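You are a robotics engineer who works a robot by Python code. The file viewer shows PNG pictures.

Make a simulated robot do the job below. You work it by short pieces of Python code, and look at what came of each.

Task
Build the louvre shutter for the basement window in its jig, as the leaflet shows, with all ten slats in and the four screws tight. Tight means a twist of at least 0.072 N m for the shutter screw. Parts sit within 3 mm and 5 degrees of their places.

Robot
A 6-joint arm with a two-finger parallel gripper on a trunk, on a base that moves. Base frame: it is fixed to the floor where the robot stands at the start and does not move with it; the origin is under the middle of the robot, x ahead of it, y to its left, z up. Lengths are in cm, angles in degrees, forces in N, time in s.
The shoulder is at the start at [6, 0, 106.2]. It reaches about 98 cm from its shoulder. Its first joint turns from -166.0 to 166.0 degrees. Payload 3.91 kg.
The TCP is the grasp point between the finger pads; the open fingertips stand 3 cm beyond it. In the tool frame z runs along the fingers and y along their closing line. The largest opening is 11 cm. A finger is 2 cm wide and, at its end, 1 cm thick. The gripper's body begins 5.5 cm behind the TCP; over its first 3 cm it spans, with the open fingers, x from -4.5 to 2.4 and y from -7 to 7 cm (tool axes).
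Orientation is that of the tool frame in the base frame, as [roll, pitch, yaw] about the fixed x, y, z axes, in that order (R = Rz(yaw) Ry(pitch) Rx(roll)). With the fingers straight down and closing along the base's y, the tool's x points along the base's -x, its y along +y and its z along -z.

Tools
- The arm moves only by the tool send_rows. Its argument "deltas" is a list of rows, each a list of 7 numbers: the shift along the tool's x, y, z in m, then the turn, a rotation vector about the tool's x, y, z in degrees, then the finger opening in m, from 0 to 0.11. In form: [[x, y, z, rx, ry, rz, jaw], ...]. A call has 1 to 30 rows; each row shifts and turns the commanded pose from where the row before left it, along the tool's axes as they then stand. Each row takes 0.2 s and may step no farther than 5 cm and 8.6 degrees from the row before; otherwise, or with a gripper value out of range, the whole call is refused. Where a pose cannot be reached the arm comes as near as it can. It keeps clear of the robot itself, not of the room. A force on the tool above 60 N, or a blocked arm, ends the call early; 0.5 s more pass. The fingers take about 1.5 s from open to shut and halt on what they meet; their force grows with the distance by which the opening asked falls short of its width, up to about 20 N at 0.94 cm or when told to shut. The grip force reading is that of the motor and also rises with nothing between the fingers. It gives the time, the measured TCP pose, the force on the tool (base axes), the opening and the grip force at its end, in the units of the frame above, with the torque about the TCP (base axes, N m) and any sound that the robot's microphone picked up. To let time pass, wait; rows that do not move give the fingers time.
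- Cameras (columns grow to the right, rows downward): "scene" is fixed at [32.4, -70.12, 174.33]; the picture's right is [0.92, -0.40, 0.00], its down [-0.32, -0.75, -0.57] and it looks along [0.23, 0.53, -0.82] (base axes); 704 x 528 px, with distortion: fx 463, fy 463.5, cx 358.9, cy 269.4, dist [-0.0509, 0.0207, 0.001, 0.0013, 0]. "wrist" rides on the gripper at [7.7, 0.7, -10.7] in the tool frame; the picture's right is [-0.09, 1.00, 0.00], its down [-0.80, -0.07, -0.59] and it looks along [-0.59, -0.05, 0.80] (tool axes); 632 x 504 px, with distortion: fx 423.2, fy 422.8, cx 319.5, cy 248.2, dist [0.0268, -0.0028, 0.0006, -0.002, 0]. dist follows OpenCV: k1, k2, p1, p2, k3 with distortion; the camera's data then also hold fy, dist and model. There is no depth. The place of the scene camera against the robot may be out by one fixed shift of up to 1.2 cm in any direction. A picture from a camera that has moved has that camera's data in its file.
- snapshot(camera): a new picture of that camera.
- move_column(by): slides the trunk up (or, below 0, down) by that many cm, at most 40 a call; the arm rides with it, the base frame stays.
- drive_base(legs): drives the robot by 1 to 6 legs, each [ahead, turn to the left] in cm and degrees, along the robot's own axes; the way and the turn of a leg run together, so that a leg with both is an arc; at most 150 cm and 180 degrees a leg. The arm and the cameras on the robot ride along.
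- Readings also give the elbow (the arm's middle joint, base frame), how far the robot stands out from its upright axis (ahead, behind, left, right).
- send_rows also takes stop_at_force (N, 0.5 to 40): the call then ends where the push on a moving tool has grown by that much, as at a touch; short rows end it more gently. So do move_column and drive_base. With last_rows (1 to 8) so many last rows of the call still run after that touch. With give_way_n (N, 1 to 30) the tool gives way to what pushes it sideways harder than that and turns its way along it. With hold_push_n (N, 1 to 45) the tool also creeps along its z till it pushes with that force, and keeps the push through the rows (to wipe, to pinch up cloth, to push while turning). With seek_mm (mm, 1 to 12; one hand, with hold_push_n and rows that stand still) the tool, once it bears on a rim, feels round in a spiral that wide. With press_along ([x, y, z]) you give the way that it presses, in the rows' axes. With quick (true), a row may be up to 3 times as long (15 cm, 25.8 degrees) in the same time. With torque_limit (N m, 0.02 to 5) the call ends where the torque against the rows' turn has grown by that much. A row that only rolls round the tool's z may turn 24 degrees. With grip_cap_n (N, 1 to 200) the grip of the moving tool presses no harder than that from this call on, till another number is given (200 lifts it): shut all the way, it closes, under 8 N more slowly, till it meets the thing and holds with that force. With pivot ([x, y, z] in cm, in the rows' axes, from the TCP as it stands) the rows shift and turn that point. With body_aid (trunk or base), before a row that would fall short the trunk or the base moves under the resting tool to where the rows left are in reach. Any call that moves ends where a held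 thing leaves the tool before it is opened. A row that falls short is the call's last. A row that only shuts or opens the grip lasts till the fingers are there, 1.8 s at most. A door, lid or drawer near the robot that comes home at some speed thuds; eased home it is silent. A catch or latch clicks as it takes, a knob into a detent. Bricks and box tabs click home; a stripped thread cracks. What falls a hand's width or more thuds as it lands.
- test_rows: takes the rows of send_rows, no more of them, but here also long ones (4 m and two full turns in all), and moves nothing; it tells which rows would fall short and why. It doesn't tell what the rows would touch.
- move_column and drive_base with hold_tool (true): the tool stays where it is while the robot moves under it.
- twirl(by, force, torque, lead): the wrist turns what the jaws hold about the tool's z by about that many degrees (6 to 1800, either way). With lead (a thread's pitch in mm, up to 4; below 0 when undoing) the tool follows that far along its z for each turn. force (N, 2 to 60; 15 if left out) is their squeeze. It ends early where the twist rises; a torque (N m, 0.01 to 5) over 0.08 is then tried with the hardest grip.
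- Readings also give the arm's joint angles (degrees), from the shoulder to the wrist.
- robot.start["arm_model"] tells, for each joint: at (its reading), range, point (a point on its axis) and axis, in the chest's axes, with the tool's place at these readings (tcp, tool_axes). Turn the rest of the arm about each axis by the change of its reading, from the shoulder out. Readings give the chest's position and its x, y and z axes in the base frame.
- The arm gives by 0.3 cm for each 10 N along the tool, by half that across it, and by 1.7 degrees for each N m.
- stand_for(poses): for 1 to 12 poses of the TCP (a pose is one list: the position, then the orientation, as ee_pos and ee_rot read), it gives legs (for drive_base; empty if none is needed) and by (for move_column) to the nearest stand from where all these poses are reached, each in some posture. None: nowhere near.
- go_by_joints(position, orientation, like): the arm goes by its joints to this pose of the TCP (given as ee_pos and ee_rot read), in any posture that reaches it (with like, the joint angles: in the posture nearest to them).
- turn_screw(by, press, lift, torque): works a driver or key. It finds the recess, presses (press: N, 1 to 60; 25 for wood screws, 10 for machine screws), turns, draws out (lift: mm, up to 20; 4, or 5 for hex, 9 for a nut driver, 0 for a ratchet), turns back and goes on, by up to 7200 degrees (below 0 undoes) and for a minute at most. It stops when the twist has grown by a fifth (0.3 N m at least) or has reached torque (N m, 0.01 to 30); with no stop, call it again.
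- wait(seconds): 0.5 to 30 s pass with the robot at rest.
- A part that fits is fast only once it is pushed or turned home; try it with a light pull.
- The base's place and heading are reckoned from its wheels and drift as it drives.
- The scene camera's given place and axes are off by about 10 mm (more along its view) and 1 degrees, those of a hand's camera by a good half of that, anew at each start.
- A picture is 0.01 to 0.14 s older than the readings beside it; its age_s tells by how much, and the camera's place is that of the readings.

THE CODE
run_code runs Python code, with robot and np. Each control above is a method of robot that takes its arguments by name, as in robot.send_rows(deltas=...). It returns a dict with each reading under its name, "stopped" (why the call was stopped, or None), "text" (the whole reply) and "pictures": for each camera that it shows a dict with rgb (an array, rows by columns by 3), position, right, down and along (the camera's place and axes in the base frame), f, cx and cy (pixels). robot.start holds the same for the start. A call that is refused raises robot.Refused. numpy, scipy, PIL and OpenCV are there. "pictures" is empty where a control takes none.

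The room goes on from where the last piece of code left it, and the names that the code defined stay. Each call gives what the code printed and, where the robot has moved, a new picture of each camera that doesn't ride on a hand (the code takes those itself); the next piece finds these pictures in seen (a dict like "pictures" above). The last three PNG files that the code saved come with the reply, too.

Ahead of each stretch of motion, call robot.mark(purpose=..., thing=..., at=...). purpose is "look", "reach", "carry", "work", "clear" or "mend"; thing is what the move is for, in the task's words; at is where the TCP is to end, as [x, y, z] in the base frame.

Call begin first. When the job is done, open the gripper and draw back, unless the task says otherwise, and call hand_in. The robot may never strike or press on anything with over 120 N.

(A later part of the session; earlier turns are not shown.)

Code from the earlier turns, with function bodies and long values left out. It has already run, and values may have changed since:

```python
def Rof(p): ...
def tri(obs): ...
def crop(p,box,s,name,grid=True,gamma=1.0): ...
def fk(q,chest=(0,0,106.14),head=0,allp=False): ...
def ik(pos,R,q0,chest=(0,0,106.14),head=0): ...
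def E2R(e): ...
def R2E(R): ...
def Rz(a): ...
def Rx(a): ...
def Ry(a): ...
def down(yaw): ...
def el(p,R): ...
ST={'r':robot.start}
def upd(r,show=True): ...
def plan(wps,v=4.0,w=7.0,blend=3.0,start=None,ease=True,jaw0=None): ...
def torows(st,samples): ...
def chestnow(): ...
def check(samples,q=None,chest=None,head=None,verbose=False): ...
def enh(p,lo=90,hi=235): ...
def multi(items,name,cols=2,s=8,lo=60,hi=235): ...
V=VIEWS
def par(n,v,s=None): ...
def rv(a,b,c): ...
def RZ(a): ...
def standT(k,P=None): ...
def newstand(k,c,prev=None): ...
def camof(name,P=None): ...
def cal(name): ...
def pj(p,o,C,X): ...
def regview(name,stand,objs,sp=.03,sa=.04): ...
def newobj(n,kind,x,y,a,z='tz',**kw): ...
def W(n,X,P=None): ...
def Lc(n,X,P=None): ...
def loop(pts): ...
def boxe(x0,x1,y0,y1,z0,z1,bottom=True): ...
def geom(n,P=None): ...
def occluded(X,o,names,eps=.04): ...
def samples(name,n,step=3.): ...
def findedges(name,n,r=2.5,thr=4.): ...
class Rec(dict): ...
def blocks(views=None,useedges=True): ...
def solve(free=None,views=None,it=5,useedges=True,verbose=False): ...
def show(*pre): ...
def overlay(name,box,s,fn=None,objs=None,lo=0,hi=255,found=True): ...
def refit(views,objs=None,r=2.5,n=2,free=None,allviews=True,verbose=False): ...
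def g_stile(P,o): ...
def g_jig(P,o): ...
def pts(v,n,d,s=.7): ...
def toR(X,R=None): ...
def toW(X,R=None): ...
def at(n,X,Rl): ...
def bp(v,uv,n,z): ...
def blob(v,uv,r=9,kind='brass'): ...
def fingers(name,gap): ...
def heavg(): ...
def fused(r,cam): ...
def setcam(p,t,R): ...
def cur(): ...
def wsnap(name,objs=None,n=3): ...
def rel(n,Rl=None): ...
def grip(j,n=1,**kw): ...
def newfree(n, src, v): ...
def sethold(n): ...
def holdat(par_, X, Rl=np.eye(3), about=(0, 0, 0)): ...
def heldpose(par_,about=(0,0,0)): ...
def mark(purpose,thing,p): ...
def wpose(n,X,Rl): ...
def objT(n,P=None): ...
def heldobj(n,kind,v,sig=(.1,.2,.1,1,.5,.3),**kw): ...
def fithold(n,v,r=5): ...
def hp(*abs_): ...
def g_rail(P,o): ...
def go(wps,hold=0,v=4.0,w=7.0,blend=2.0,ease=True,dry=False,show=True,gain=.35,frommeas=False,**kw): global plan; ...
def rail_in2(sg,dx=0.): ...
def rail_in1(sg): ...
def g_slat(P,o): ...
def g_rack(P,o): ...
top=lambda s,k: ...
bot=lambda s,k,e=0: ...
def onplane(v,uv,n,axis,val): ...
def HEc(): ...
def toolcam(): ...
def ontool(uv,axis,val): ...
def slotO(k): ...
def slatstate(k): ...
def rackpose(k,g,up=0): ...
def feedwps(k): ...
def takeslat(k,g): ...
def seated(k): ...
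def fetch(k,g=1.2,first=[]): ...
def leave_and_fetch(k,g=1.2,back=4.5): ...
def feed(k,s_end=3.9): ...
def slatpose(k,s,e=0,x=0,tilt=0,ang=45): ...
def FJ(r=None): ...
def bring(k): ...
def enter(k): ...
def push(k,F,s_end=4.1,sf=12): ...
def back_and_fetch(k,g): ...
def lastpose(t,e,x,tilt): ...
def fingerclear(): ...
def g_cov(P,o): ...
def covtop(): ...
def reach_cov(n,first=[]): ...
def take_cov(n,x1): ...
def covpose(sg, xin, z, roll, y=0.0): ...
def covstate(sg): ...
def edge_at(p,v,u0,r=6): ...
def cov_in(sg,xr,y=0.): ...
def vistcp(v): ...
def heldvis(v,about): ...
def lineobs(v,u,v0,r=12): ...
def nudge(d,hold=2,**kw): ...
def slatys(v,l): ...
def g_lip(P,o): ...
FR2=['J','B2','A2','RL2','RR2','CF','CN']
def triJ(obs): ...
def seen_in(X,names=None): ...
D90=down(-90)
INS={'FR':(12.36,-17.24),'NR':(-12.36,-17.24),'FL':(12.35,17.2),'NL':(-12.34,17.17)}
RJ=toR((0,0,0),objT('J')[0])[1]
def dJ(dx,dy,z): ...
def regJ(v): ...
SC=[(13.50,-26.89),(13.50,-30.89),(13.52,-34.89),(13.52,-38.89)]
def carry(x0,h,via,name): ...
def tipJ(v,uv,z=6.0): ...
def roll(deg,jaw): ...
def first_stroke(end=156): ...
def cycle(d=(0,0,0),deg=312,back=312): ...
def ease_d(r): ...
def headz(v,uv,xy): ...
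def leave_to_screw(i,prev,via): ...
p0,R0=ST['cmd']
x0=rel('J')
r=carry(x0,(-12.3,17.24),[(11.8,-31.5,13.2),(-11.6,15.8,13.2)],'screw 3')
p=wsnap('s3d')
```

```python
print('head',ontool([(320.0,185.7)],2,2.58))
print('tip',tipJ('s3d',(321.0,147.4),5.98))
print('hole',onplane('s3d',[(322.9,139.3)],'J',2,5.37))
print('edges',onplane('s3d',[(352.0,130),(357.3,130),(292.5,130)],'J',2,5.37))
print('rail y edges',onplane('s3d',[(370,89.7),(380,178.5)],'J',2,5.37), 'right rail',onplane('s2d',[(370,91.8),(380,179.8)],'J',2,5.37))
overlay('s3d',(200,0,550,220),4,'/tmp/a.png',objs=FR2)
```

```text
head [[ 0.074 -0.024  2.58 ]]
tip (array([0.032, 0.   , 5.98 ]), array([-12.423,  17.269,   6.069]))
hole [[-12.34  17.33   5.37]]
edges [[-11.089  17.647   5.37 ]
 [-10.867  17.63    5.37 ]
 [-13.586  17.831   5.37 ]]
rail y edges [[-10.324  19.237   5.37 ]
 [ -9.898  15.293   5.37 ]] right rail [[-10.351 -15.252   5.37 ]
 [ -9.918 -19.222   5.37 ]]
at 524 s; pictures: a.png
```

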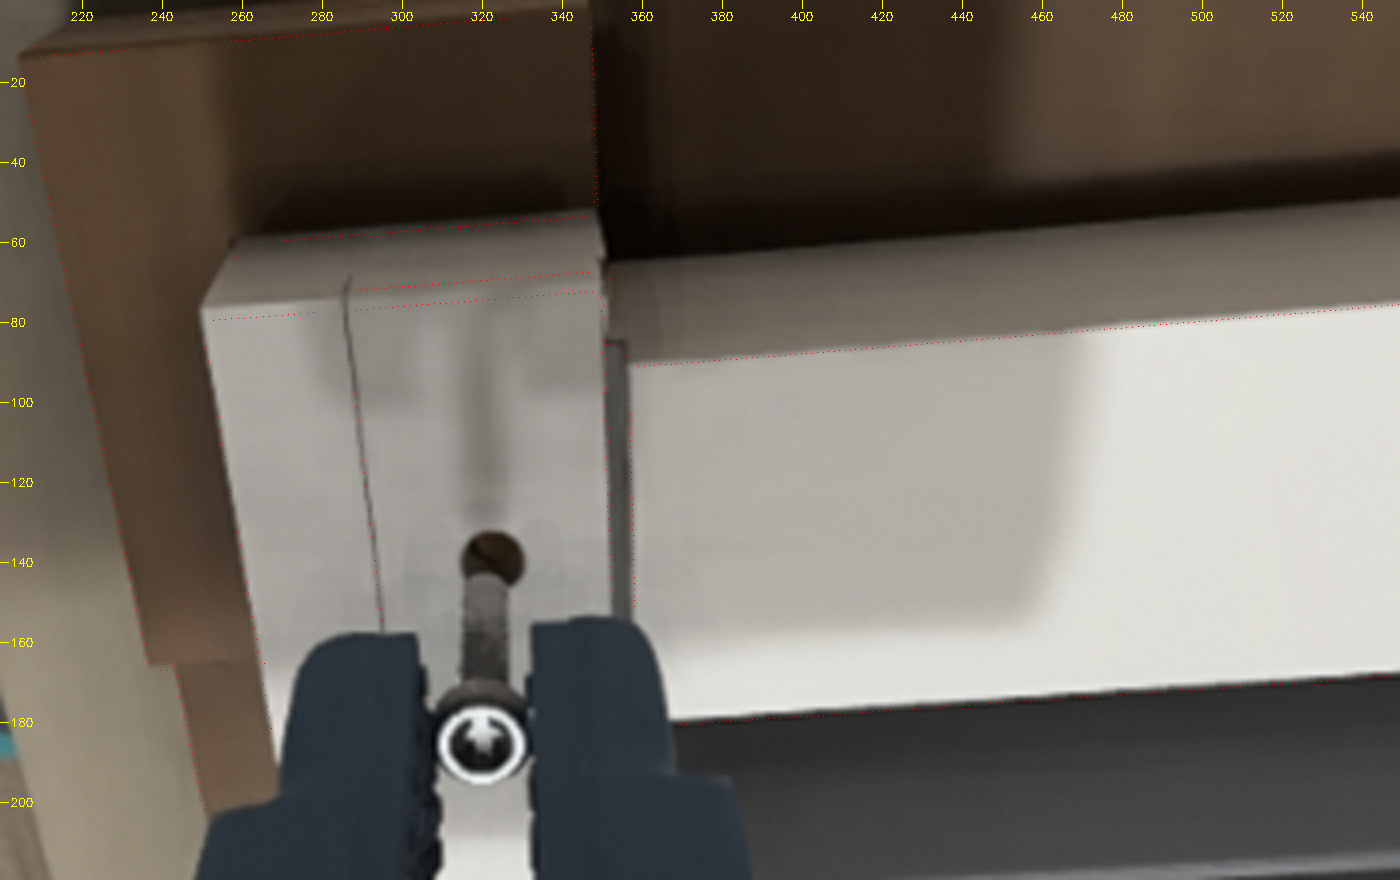

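```python
p0,R0=ST['cmd'];z0=12.05
r=go([(dJ(.08,.03,11.55),R0,0,.3),(dJ(.08,.02,11.1),R0,0,.2),(dJ(.085,0,10.4),R0,0,.25),(dJ(0,-.02,9.25),R0,0,.4),(dJ(-.02,-.02,8.62),R0,0,.12)],ease=False,hold=2,gain=0,stop_at_force=4)
print(rel('J',D90));FJ()
p=wsnap('s3f');print(regJ('s3f'));crop(p,(270,125,370,225),10,'/tmp/b.png',gamma=.6)
```

```text
t 526.1 pos [32.067 19.033 92.523] err [-0.137  0.027  1.86 ] [0.183 0.131 0.228] F [0.0, 0.6, 0.2] T [0.01, 0.0, -0.01] gap 0.8 19.9 STOP stopped in row 8: the force on the tool changed by as much a
(array([-12.45 ,  17.271,  10.53 ]), array([0.204, 0.097, 0.228]))
  F x 0.1 a 0.3 n 0.6 | T x 0.01 a 0.01 n -0.01
(array([-12.402,  17.151,  10.466]), array([0.211, 0.083, 0.262]))
at 526 s; pictures: scene, b.png
```

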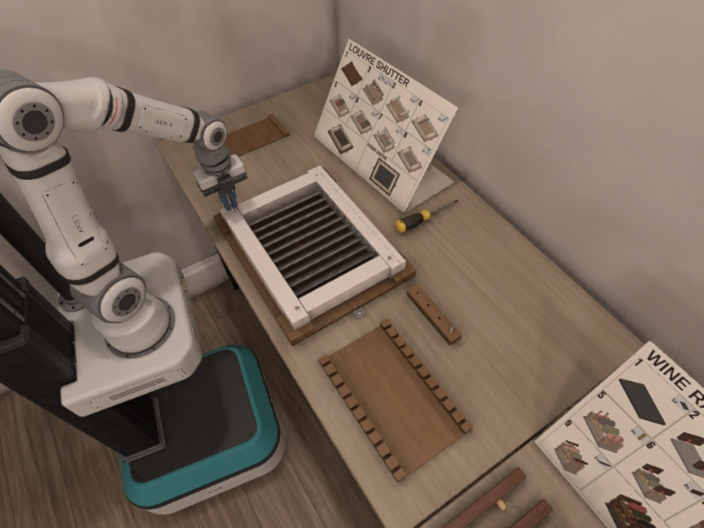

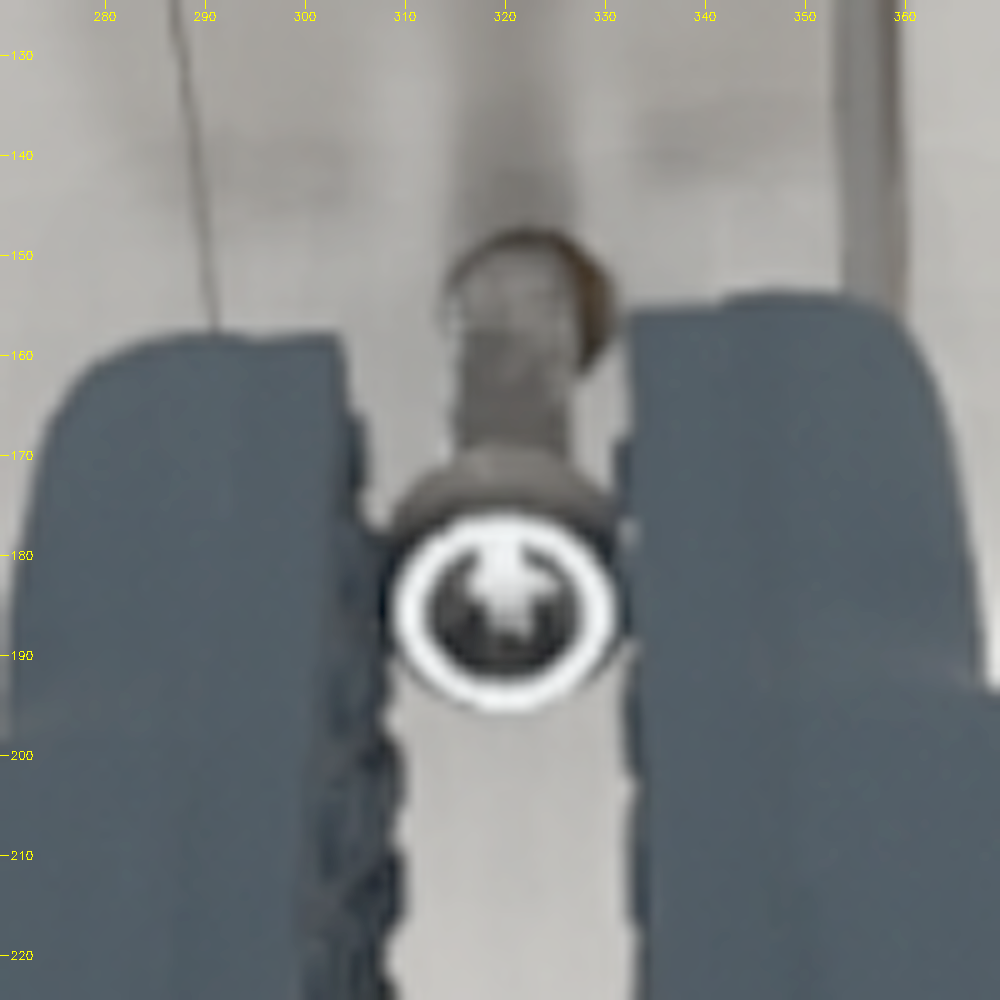

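```python
p0,R0=ST['cmd'];z0=10.5
r=go([(dJ(.14,.04,10.53),R0,0,.08),(dJ(.14,.04,10.2),R0,0,.12),(dJ(.06,.06,9.3),R0,0,.35),(dJ(.03,.06,8.62),R0,0,.12)],ease=False,hold=2,gain=0,stop_at_force=4.5)
print(rel('J',D90));FJ()
p=wsnap('s3g');print(regJ('s3g'));crop(p,(270,125,370,225),10,'/tmp/b.png',gamma=.6)
```

```text
t 529.2 pos [32.182 19.051 90.692] err [ 0.096 -0.046  0.049] [ 0.117 -0.102  0.25 ] F [3.1, -2.4, 0.8] T [-0.07, -0.08, -0.01] gap 0.8 19.3  mean force: [3.16, -1.92, 1.28]
(array([-12.334,  17.268,   8.699]), array([ 0.097, -0.121,  0.25 ]))
  F x 2.8 a -2.6 n -0.8 | T x -0.08 a -0.04 n -0.05
(array([-12.311,  17.172,   8.646]), array([ 0.108, -0.076,  0.255]))
at 529 s; pictures: scene, b.png
```

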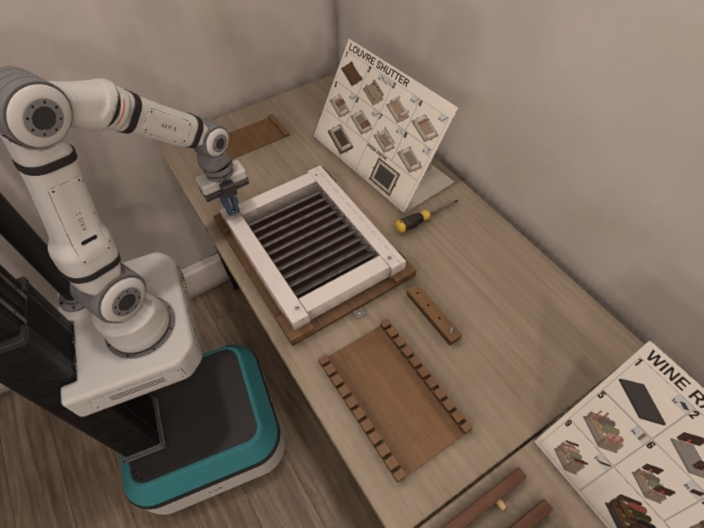

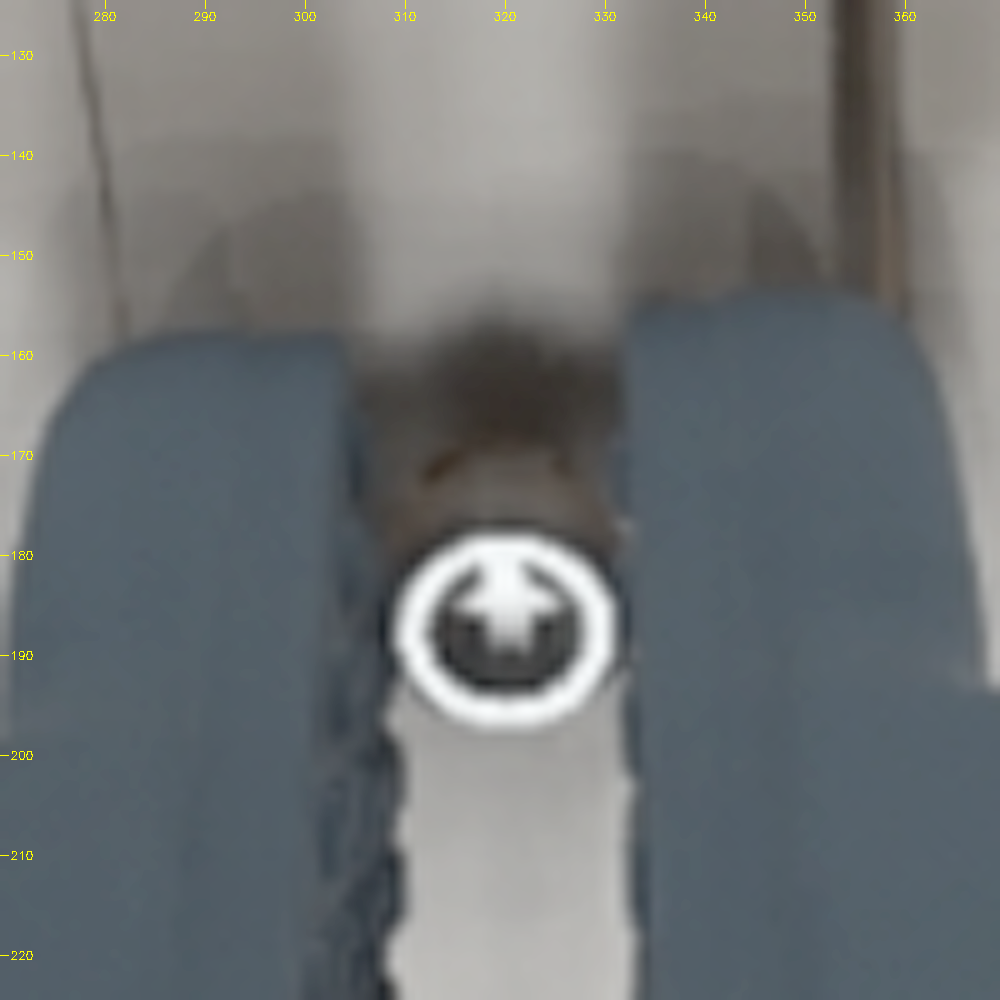

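```python
mark('work','screw 3',at('J',(*INS['NL'],8.5),D90)[0])
def rundown(tag,xy,d0,n=6):
    global r
    t=cur()[1].T@np.array(d0,float)/100
    d=156-ST['r']['joint angles'][6]
    r=upd(robot.send_rows(deltas=[[float(t[0]),float(t[1]),float(t[2]),0,0,0,0]]+roll(d,0)+[[0,0,0,0,0,0,0]]),False)
    print('first',round(d),r['t'],rel('J').round(2),r['contact_force'],r['stopped'])
    ims=[]
    for k in range(n):
        d=ease_d(r);z=rel('J')[2];zt=max(8.5,8.68-.06*k)
        d[2]=np.clip(zt-z,-.07,.07) if abs(zt-z)>.06 else 0
        r=cycle(d)
        v=tag+str(k);wsnap(v);print('   ',regJ(v)[0]);ims.append((V[v],(295,160,345,210)))
        if r['stopped'] or np.abs(r['contact_force']).max()>9: break
    multi(ims,'/tmp/a.png',cols=3,s=9,lo=0,hi=160)
rundown('s3j',INS['NL'],(.07,-.04,0),n=2)
```

```text
first 43 530.4 [-12.39  17.26   8.7 ] [2.8, -1.7, 1.5] None
538.4 [-12.37  17.24   8.6 ] q7 155.7 F [-0.1, 0.0, -0.2] T [-0.03, 0.05, 0.0] gap 0.79 19.5 None
    [-12.341  17.233   8.59 ]
546.0 [-12.39  17.28   8.8 ] q7 155.8 F [0.5, 0.4, 3.7] T [-0.01, -0.03, -0.03] gap 0.78 19.9 None
    [-12.309  17.265   8.703]
at 546 s; pictures: scene, a.png
```

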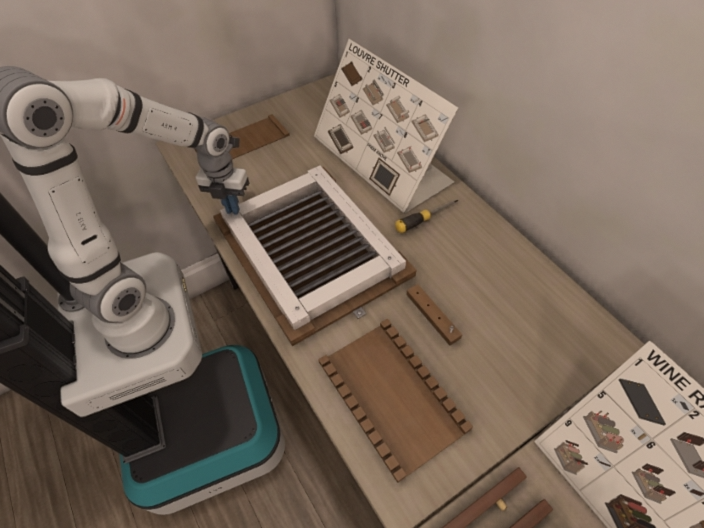

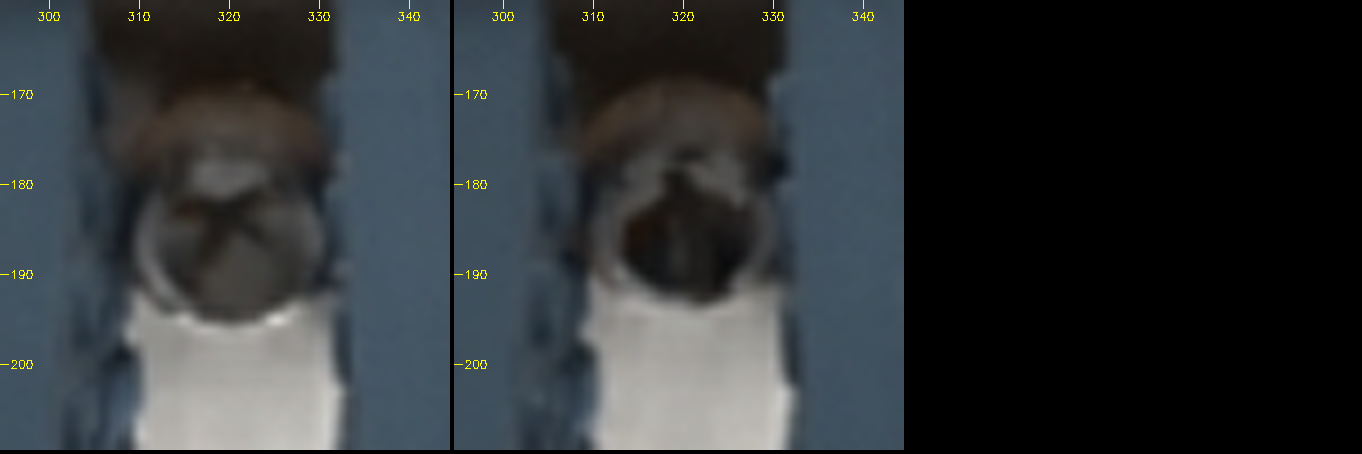

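```python
for v,uv in [('s3g',(320.2,187.6)),('s3j0',(320,186.8)),('s3j1',(320,185.0))]:
    print(v,[onplane(v,[uv],'J',2,z)[0].round(2) for z in (6.2,6.1,6.0)])
overlay('s3j1',(120,0,520,260),3.5,'/tmp/a.png',objs=FR2)
print(ST['r']['text'])
```

```text
s3g [array([-12.32,  17.25,   6.2 ]), array([-12.33,  17.19,   6.1 ]), array([-12.33,  17.14,   6.  ])]
s3j0 [array([-12.27,  17.34,   6.2 ]), array([-12.31,  17.31,   6.1 ]), array([-12.35,  17.27,   6.  ])]
s3j1 [array([-12.24,  17.38,   6.2 ]), array([-12.28,  17.34,   6.1 ]), array([-12.32,  17.3 ,   6.  ])]
t: 546.0
ee_pos: [32.15, 19.18, 90.78]
ee_rot: [-179.9, 0.3, 57.3]
contact_force: [0.5, 0.4, 3.7]
wrist_torque: [-0.01, -0.03, -0.03]
finger_gap: 0.78
finger_force: 19.9
joint angles: [-33.1, 4.6, 0.0, 132.2, 0.0, 43.5, 155.8]
elbow: [8.41, 3.87, 135.58]
joints allow a turn about the tool's z of: [10.0, -330.0]
trunk travel left (down, up): [-38.5, 22.5]
robot x, y, heading: [-3.06, -0.0, 0.1]
stands out: [42.5, 26.0, 27.9, 26.3]
chest position: [-3.25, -0.08, 95.97]
chest axes: [[1.0, -0.0004, 0.0001], [0.0004, 1.0, 0.0001], [-0.0001, -0.0001, 1.0]]
at 546 s; pictures: a.png
```

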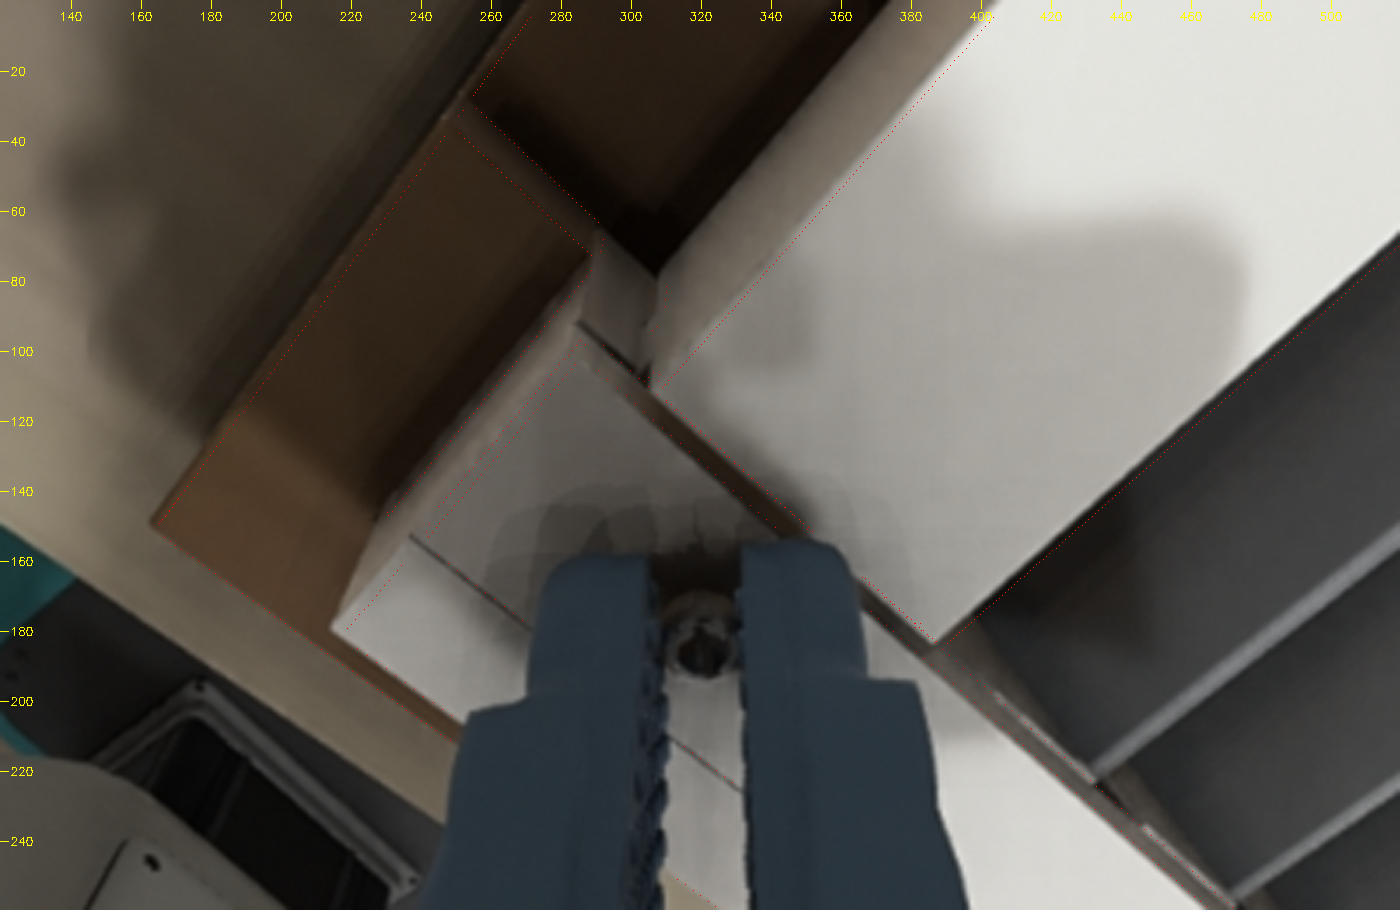

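```python
def more(tag,n,zt=8.55):
    global r
    ims=[]
    for k in range(n):
        d=ease_d(r);z=rel('J')[2]
        d[2]=np.clip(zt-z,-.08,.08) if abs(zt-z)>.07 else 0
        r=cycle(d)
        v=tag+str(k);wsnap(v);print('   ',regJ(v)[0]);ims.append((V[v],(295,160,345,210)))
        if r['stopped'] or np.abs(r['contact_force']).max()>9: break
    multi(ims,'/tmp/a.png',cols=3,s=9,lo=0,hi=160)
more('s3k',4)
```

```text
553.7 [-12.28  17.23   8.51] q7 155.6 F [-0.2, -0.8, -0.8] T [-0.06, 0.01, -0.01] gap 0.79 19.9 None
    [-12.27   17.12    8.529]
560.9 [-12.29  17.24   8.53] q7 155.7 F [-0.3, -0.6, -0.7] T [-0.01, 0.0, 0.0] gap 0.79 19.6 None
    [-12.305  17.124   8.536]
568.1 [-12.37  17.23   8.62] q7 156.1 F [-1.0, -0.1, 0.0] T [0.0, 0.02, 0.0] gap 0.75 20.1 None
    [-12.348  17.105   8.541]
575.5 [-12.33  17.28   8.66] q7 155.9 F [-0.7, 0.2, 0.1] T [-0.02, -0.01, 0.02] gap 0.79 20.1 None
    [-12.293  17.271   8.621]
at 576 s; pictures: scene, a.png
```

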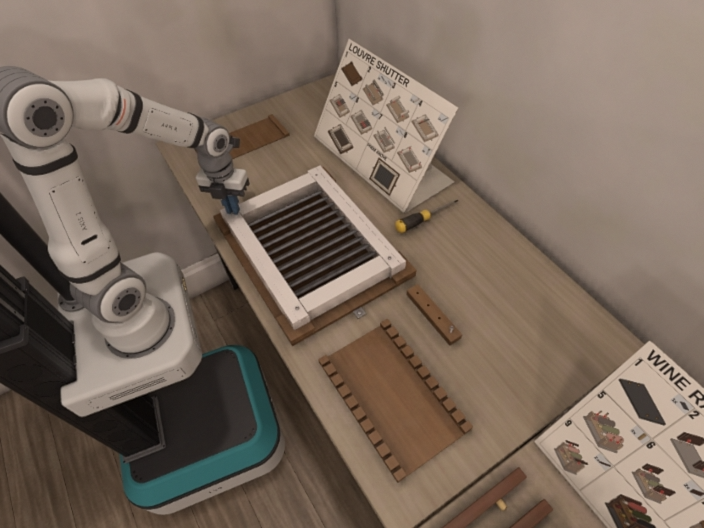

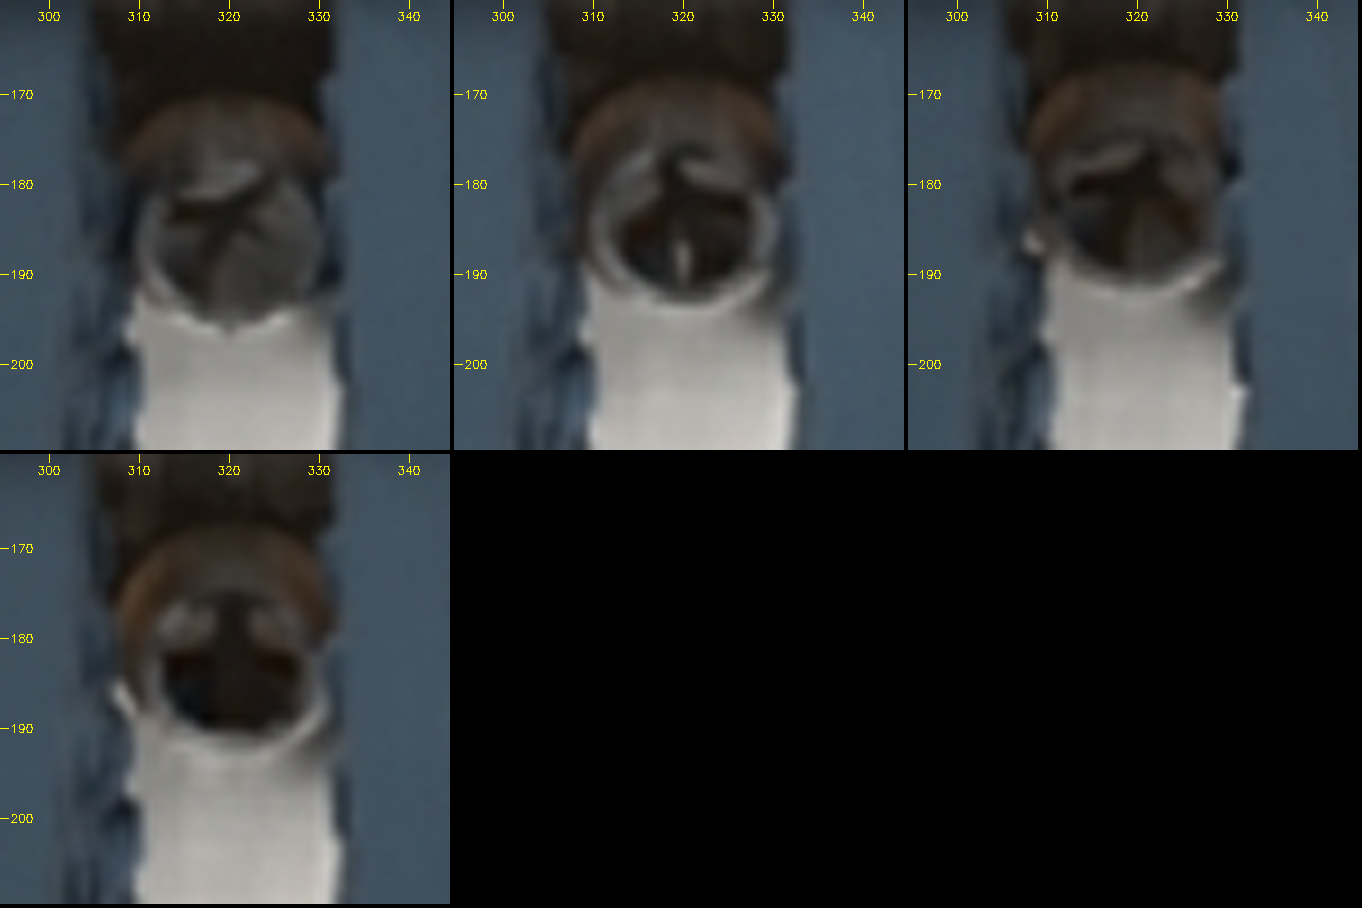

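```python
print([onplane('s3k3',[(320,183.5)],'J',2,z)[0].round(2) for z in (5.9,5.8,5.7)])
SC[3]=(13.45,-38.88)
r=leave_to_screw(3,'screw 3',[(12.5,-37.3,10.6)])
p=wsnap('s4a');crop(p,(270,120,370,220),10,'/tmp/b.png')
```

```text
[array([-12.26,  17.35,   5.9 ]), array([-12.3 ,  17.32,   5.8 ]), array([-12.34,  17.28,   5.7 ])]
pos [32.07, 19.07, 90.49] rot [-179.8, 0.0, 57.0] F [0.4, 0.3, 0.2] T [-0.02, 0.02, 0.01] gap 1.61 gf 0.0 stop None
   > mean force: [-0.35, -0.04, 0.41]
   > joints allow a turn about the tool's z of: [10.0, -320.0]
t 581.2 pos [ 67.451 -31.699  88.452] err [ 0.01  -0.065  0.1  ] [-0.018  0.076 -0.295] F [-0.8, 0.3, 0.0] T [-0.02, -0.04, 0.01] gap 1.81 0.1  mean force: [0.27, -0.34, 0.19]
(array([ 13.348, -38.946,   6.46 ]), array([-0.004,  0.078, -0.295]))
at 581 s; pictures: scene, b.png
```

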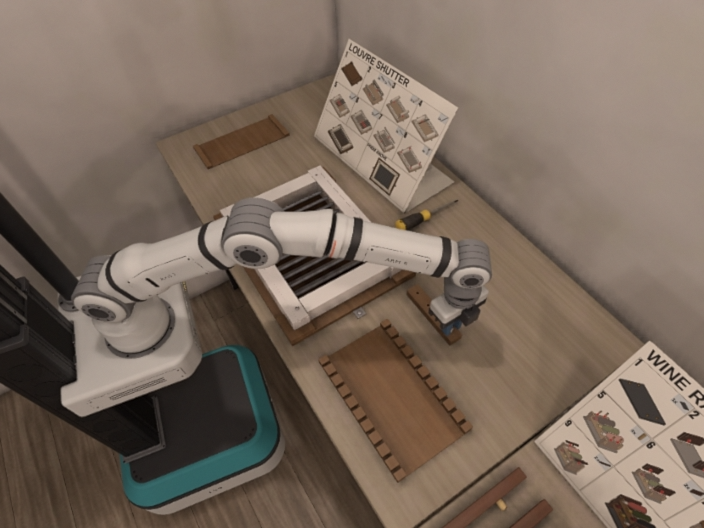

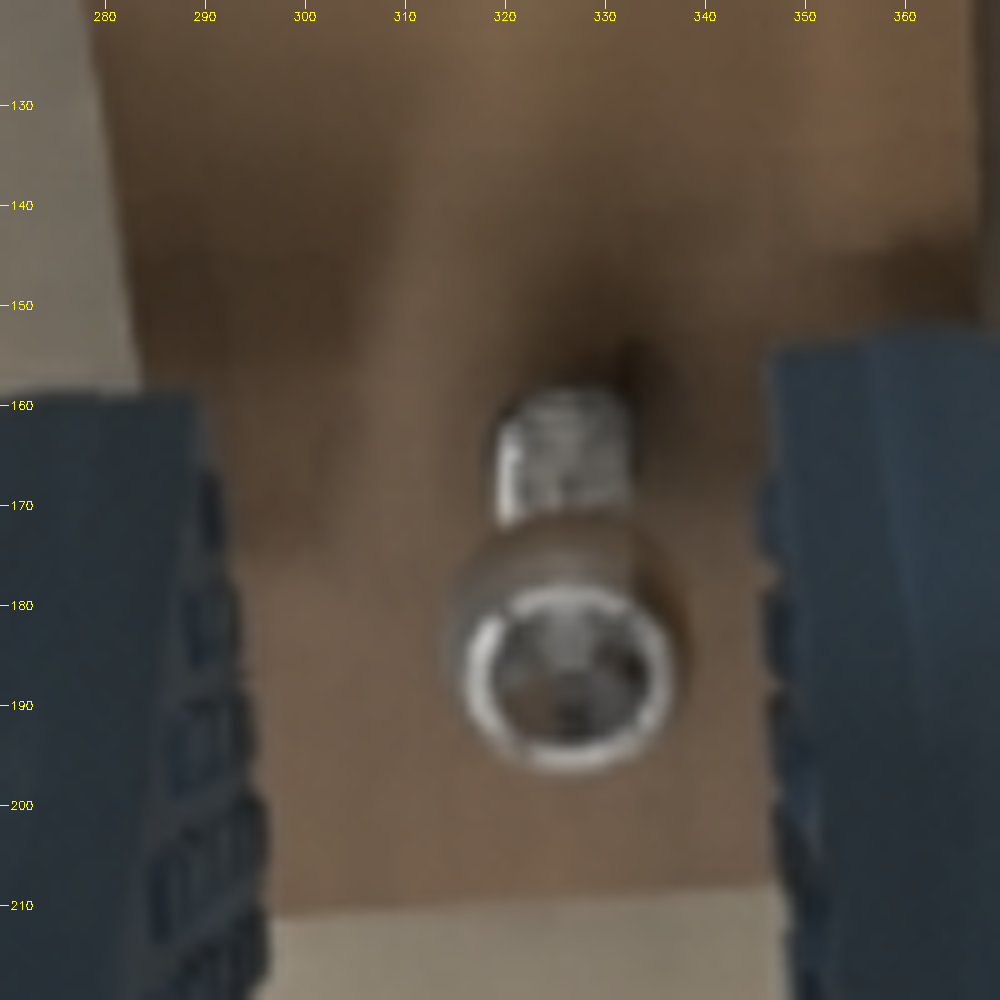

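```python
p0,R0=ST['cmd']
r=go([(p0+RJ@np.array([.19,0.0,-0.04]),R0,1.45,.2)],ease=False,hold=1,gain=0)
r=grip(0);x0=rel('J');print(x0);ST['cmd']=cur()
assert .7<r['finger_gap']<.95
r=carry(x0,(12.3,17.2),[(13.3,-35.5,13.2),(12.3,15.5,13.2)],'screw 4')
print(rel('J',D90))
p=wsnap('s4d');crop(p,(0,0,632,320),2.2,'/tmp/a.png');crop(p,(270,105,370,205),10,'/tmp/b.png');print(regJ('s4d'))
```

```text
t 581.8 pos [ 67.626 -31.585  88.435] err [-0.002  0.016  0.123] [-0.018  0.091  0.295] F [0.3, -0.2, 0.5] T [0.02, 0.0, 0.02] gap 1.5 0.2 
pos [67.52, -31.62, 88.56] rot [-179.8, 0.0, 100.6] F [0.2, 0.1, -0.4] T [0.03, 0.02, -0.02] gap 0.84 gf 20.0 stop None
   > mean force: [0.07, 0.42, -0.05]
   > joints allow a turn about the tool's z of: [110.0, -220.0]
[ 13.44  -38.864   6.472]
t 587.5 pos [56.912 23.419 94.047] err [ 0.476  0.054 -0.046] [ 0.186 -0.075 -0.271] F [0.9, -0.3, -0.7] T [0.03, -0.02, 0.01] gap 0.84 19.9  mean force: [0.06, -0.16, 0.18]
(array([12.778, 17.169, 12.054]), array([ 0.17 , -0.107, -0.271]))
(array([12.793, 17.177, 11.928]), array([ 0.166, -0.106, -0.145]))
at 588 s; pictures: scene, a.png, b.png
```

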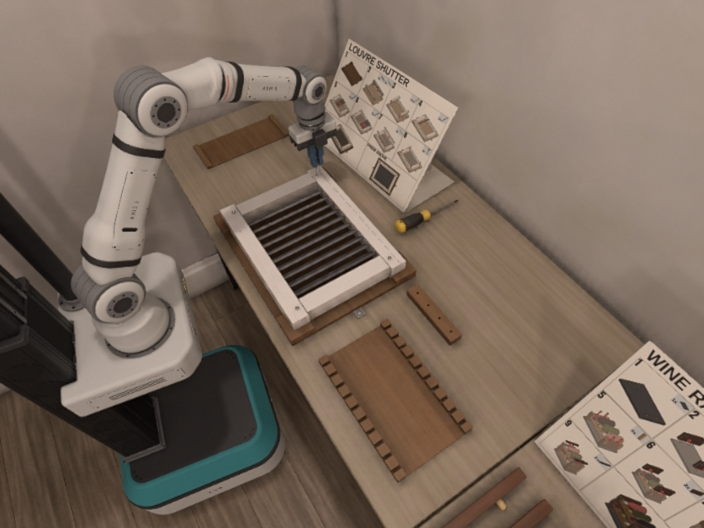

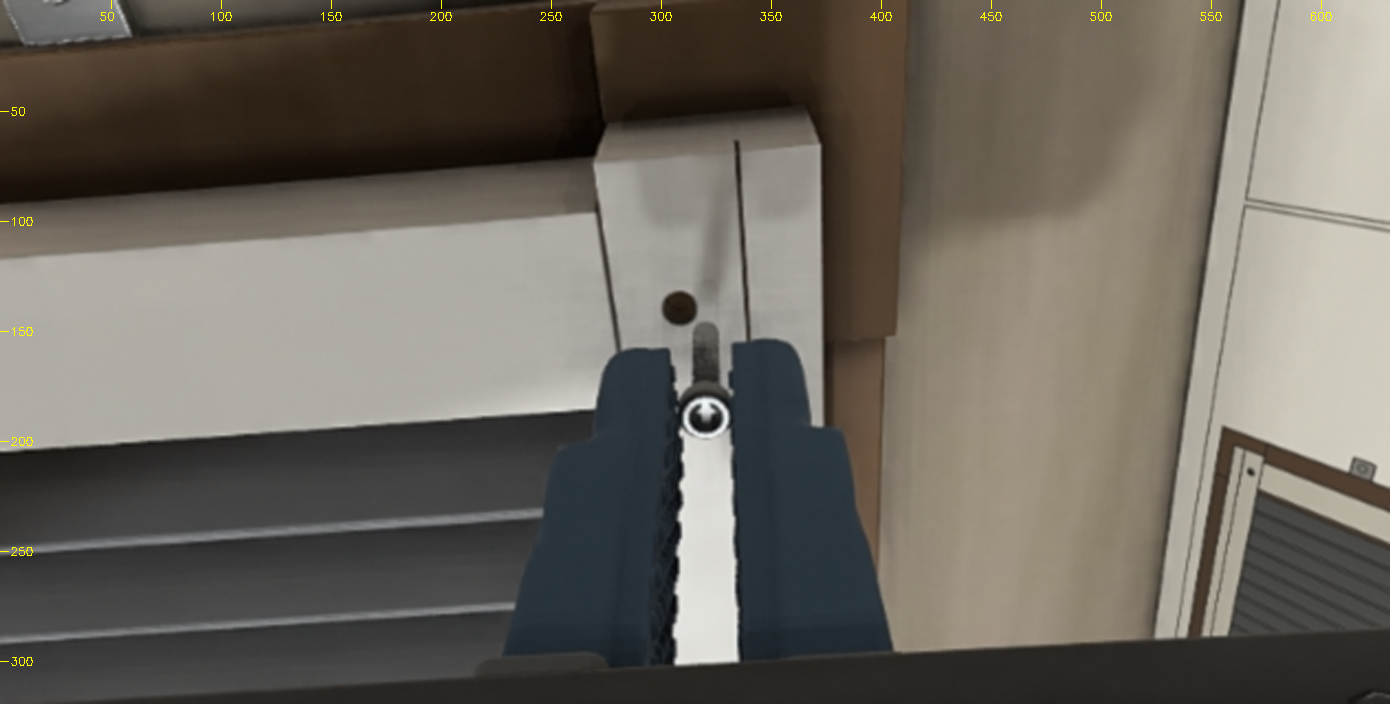

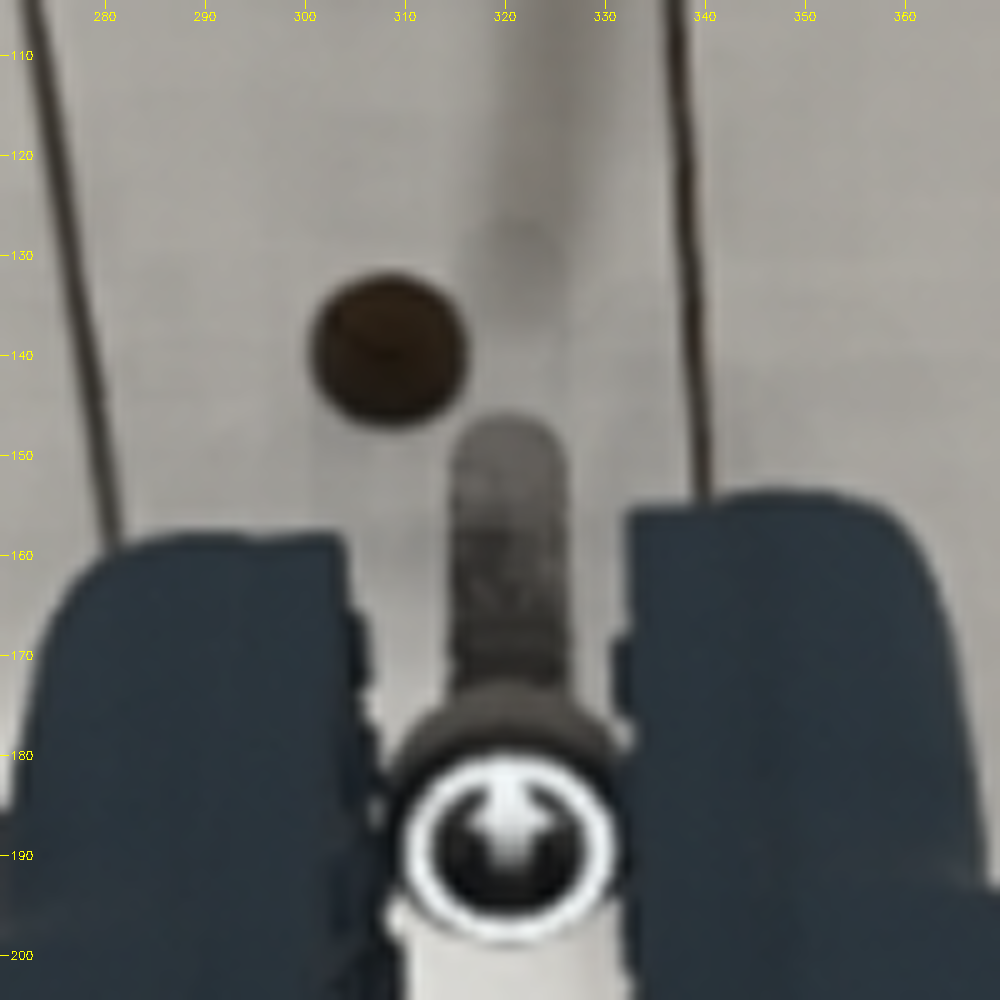

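```python
print('head',ontool([(320.5,189.4)],2,2.68))
xt,XJ=tipJ('s4d',(320.4,150.4),6.08);print('tip',xt,XJ)
h=onplane('s4d',[(308.5,139.6)],'J',2,5.37)[0];print('hole',h)
print('rail y edges',onplane('s4d',[(260,96.8),(262,186.7)],'J',2,5.37))
p0,R0=ST['cmd'];z0=12.0
d=h[:2]-XJ[:2];print(d)
r=go([(dJ(d[0],d[1],11.85),R0,0,.3),(dJ(d[0],d[1],11.68),R0,0,.2)],ease=False,hold=2,gain=0,stop_at_force=4)
p=wsnap('s4e');print(regJ('s4e'));print('tip',tipJ('s4e',(320.4,150.4),6.08))
crop(p,(295,125,355,175),16,'/tmp/b.png',gamma=.6);overlay('s4e',(100,0,450,220),4,'/tmp/a.png',objs=FR2)
```

```text
head [[-0.127 -0.023  2.68 ]]
tip [-0.141 -0.039  6.08 ] [12.765 17.054  5.848]
hole [12.285 17.372  5.37 ]
rail y edges [[10.54  19.296  5.37 ]
 [ 9.949 15.315  5.37 ]]
[-0.48   0.318]
t 588.7 pos [56.37  23.707 93.772] err [ 0.463  0.114 -0.001] [ 0.238 -0.041 -0.242] F [0.2, -0.2, 0.6] T [-0.02, -0.02, 0.0] gap 0.84 19.8  mean force: [0.01, 0.34, 0.1]
(array([12.304, 17.516, 11.655]), array([ 0.217, -0.085, -0.16 ]))
tip (array([-0.141, -0.039,  6.08 ]), array([12.273, 17.398,  5.574]))
at 589 s; pictures: scene, b.png, a.png
```

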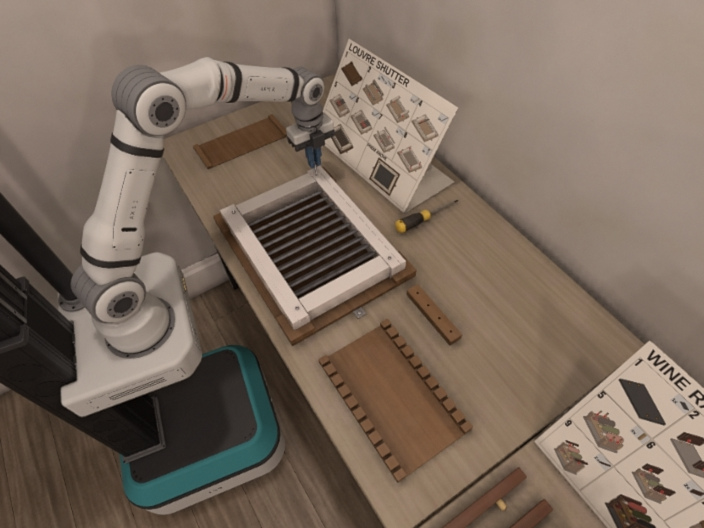

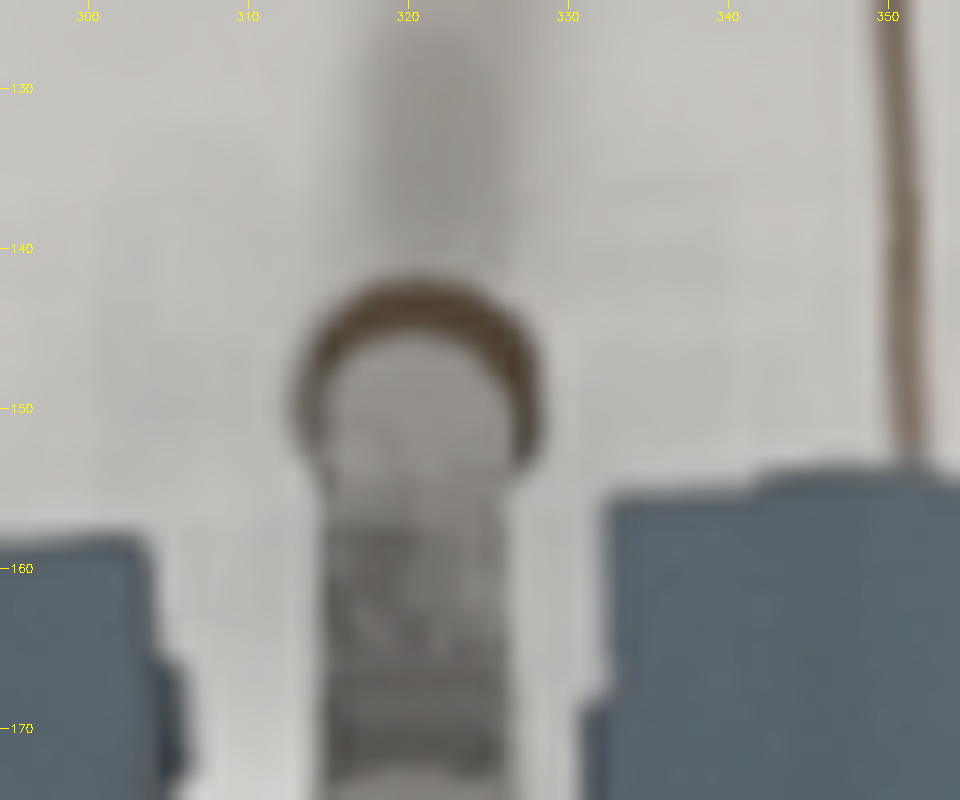

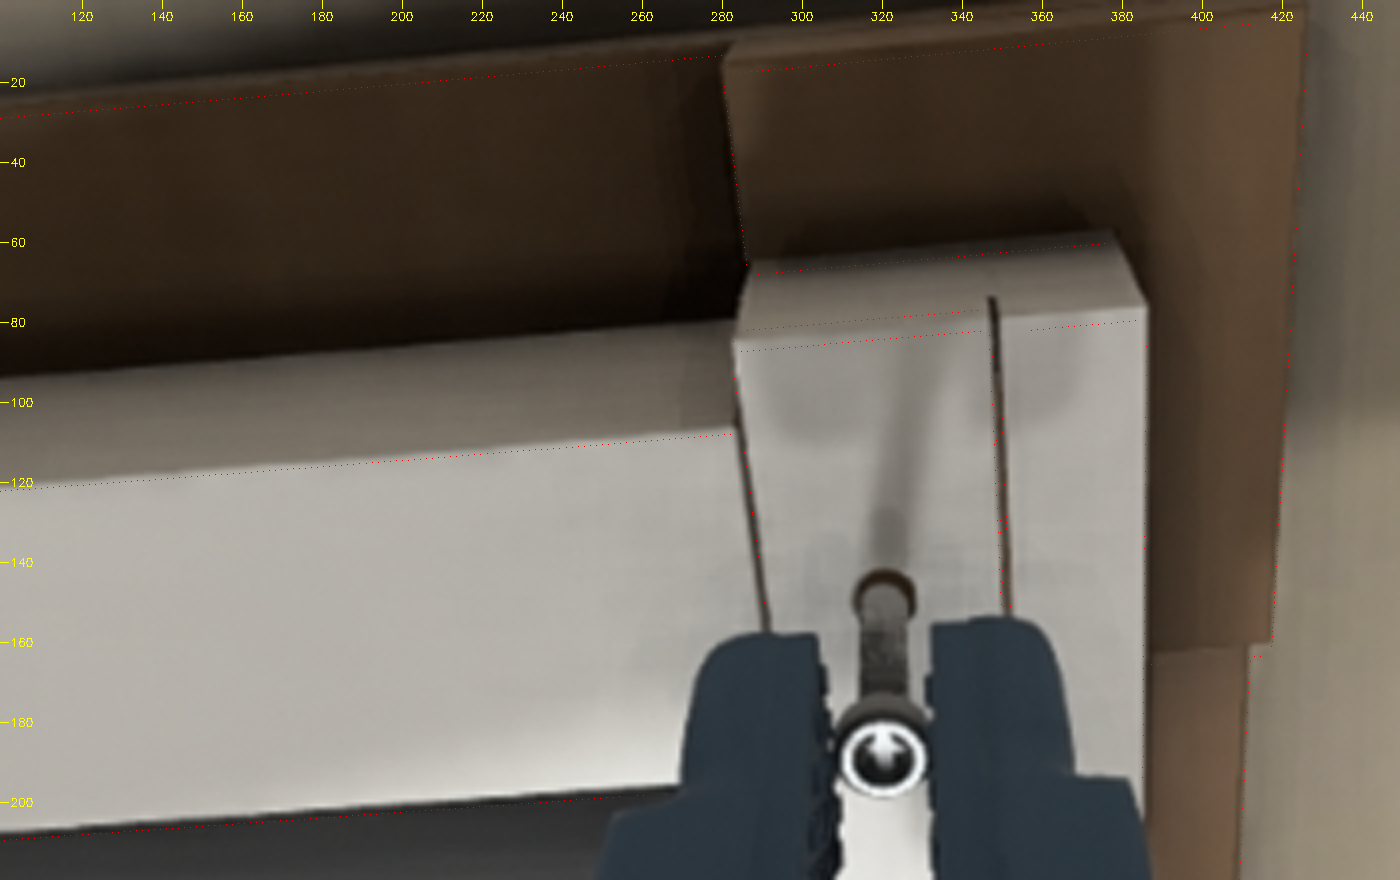

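```python
p0,R0=ST['cmd'];z0=11.68
r=go([(dJ(0.01,-.04,11.2),R0,0,.25),(dJ(.02,-.08,10.5),R0,0,.25),(dJ(.02,-.08,9.35),R0,0,.4),(dJ(.02,-.08,8.72),R0,0,.12)],ease=False,hold=2,gain=0,stop_at_force=4)
print(rel('J',D90));FJ()
p=wsnap('s4f');print(regJ('s4f'));crop(p,(270,125,370,225),10,'/tmp/b.png',gamma=.6)
```

```text
t 591.9 pos [56.456 23.579 90.774] err [ 0.516  0.061 -0.039] [ 0.212 -0.042 -0.268] F [-1.0, -0.8, 0.2] T [-0.04, 0.03, -0.02] gap 0.84 20.4  mean force: [-0.66, -0.42, 0.74]
(array([12.358, 17.407,  8.781]), array([ 0.201, -0.079, -0.268]))
  F x -0.7 a -0.7 n 0.3 | T x -0.03 a 0.04 n 0.01
(array([12.342, 17.301,  8.777]), array([ 0.186, -0.096, -0.293]))
at 592 s; pictures: scene, b.png
```

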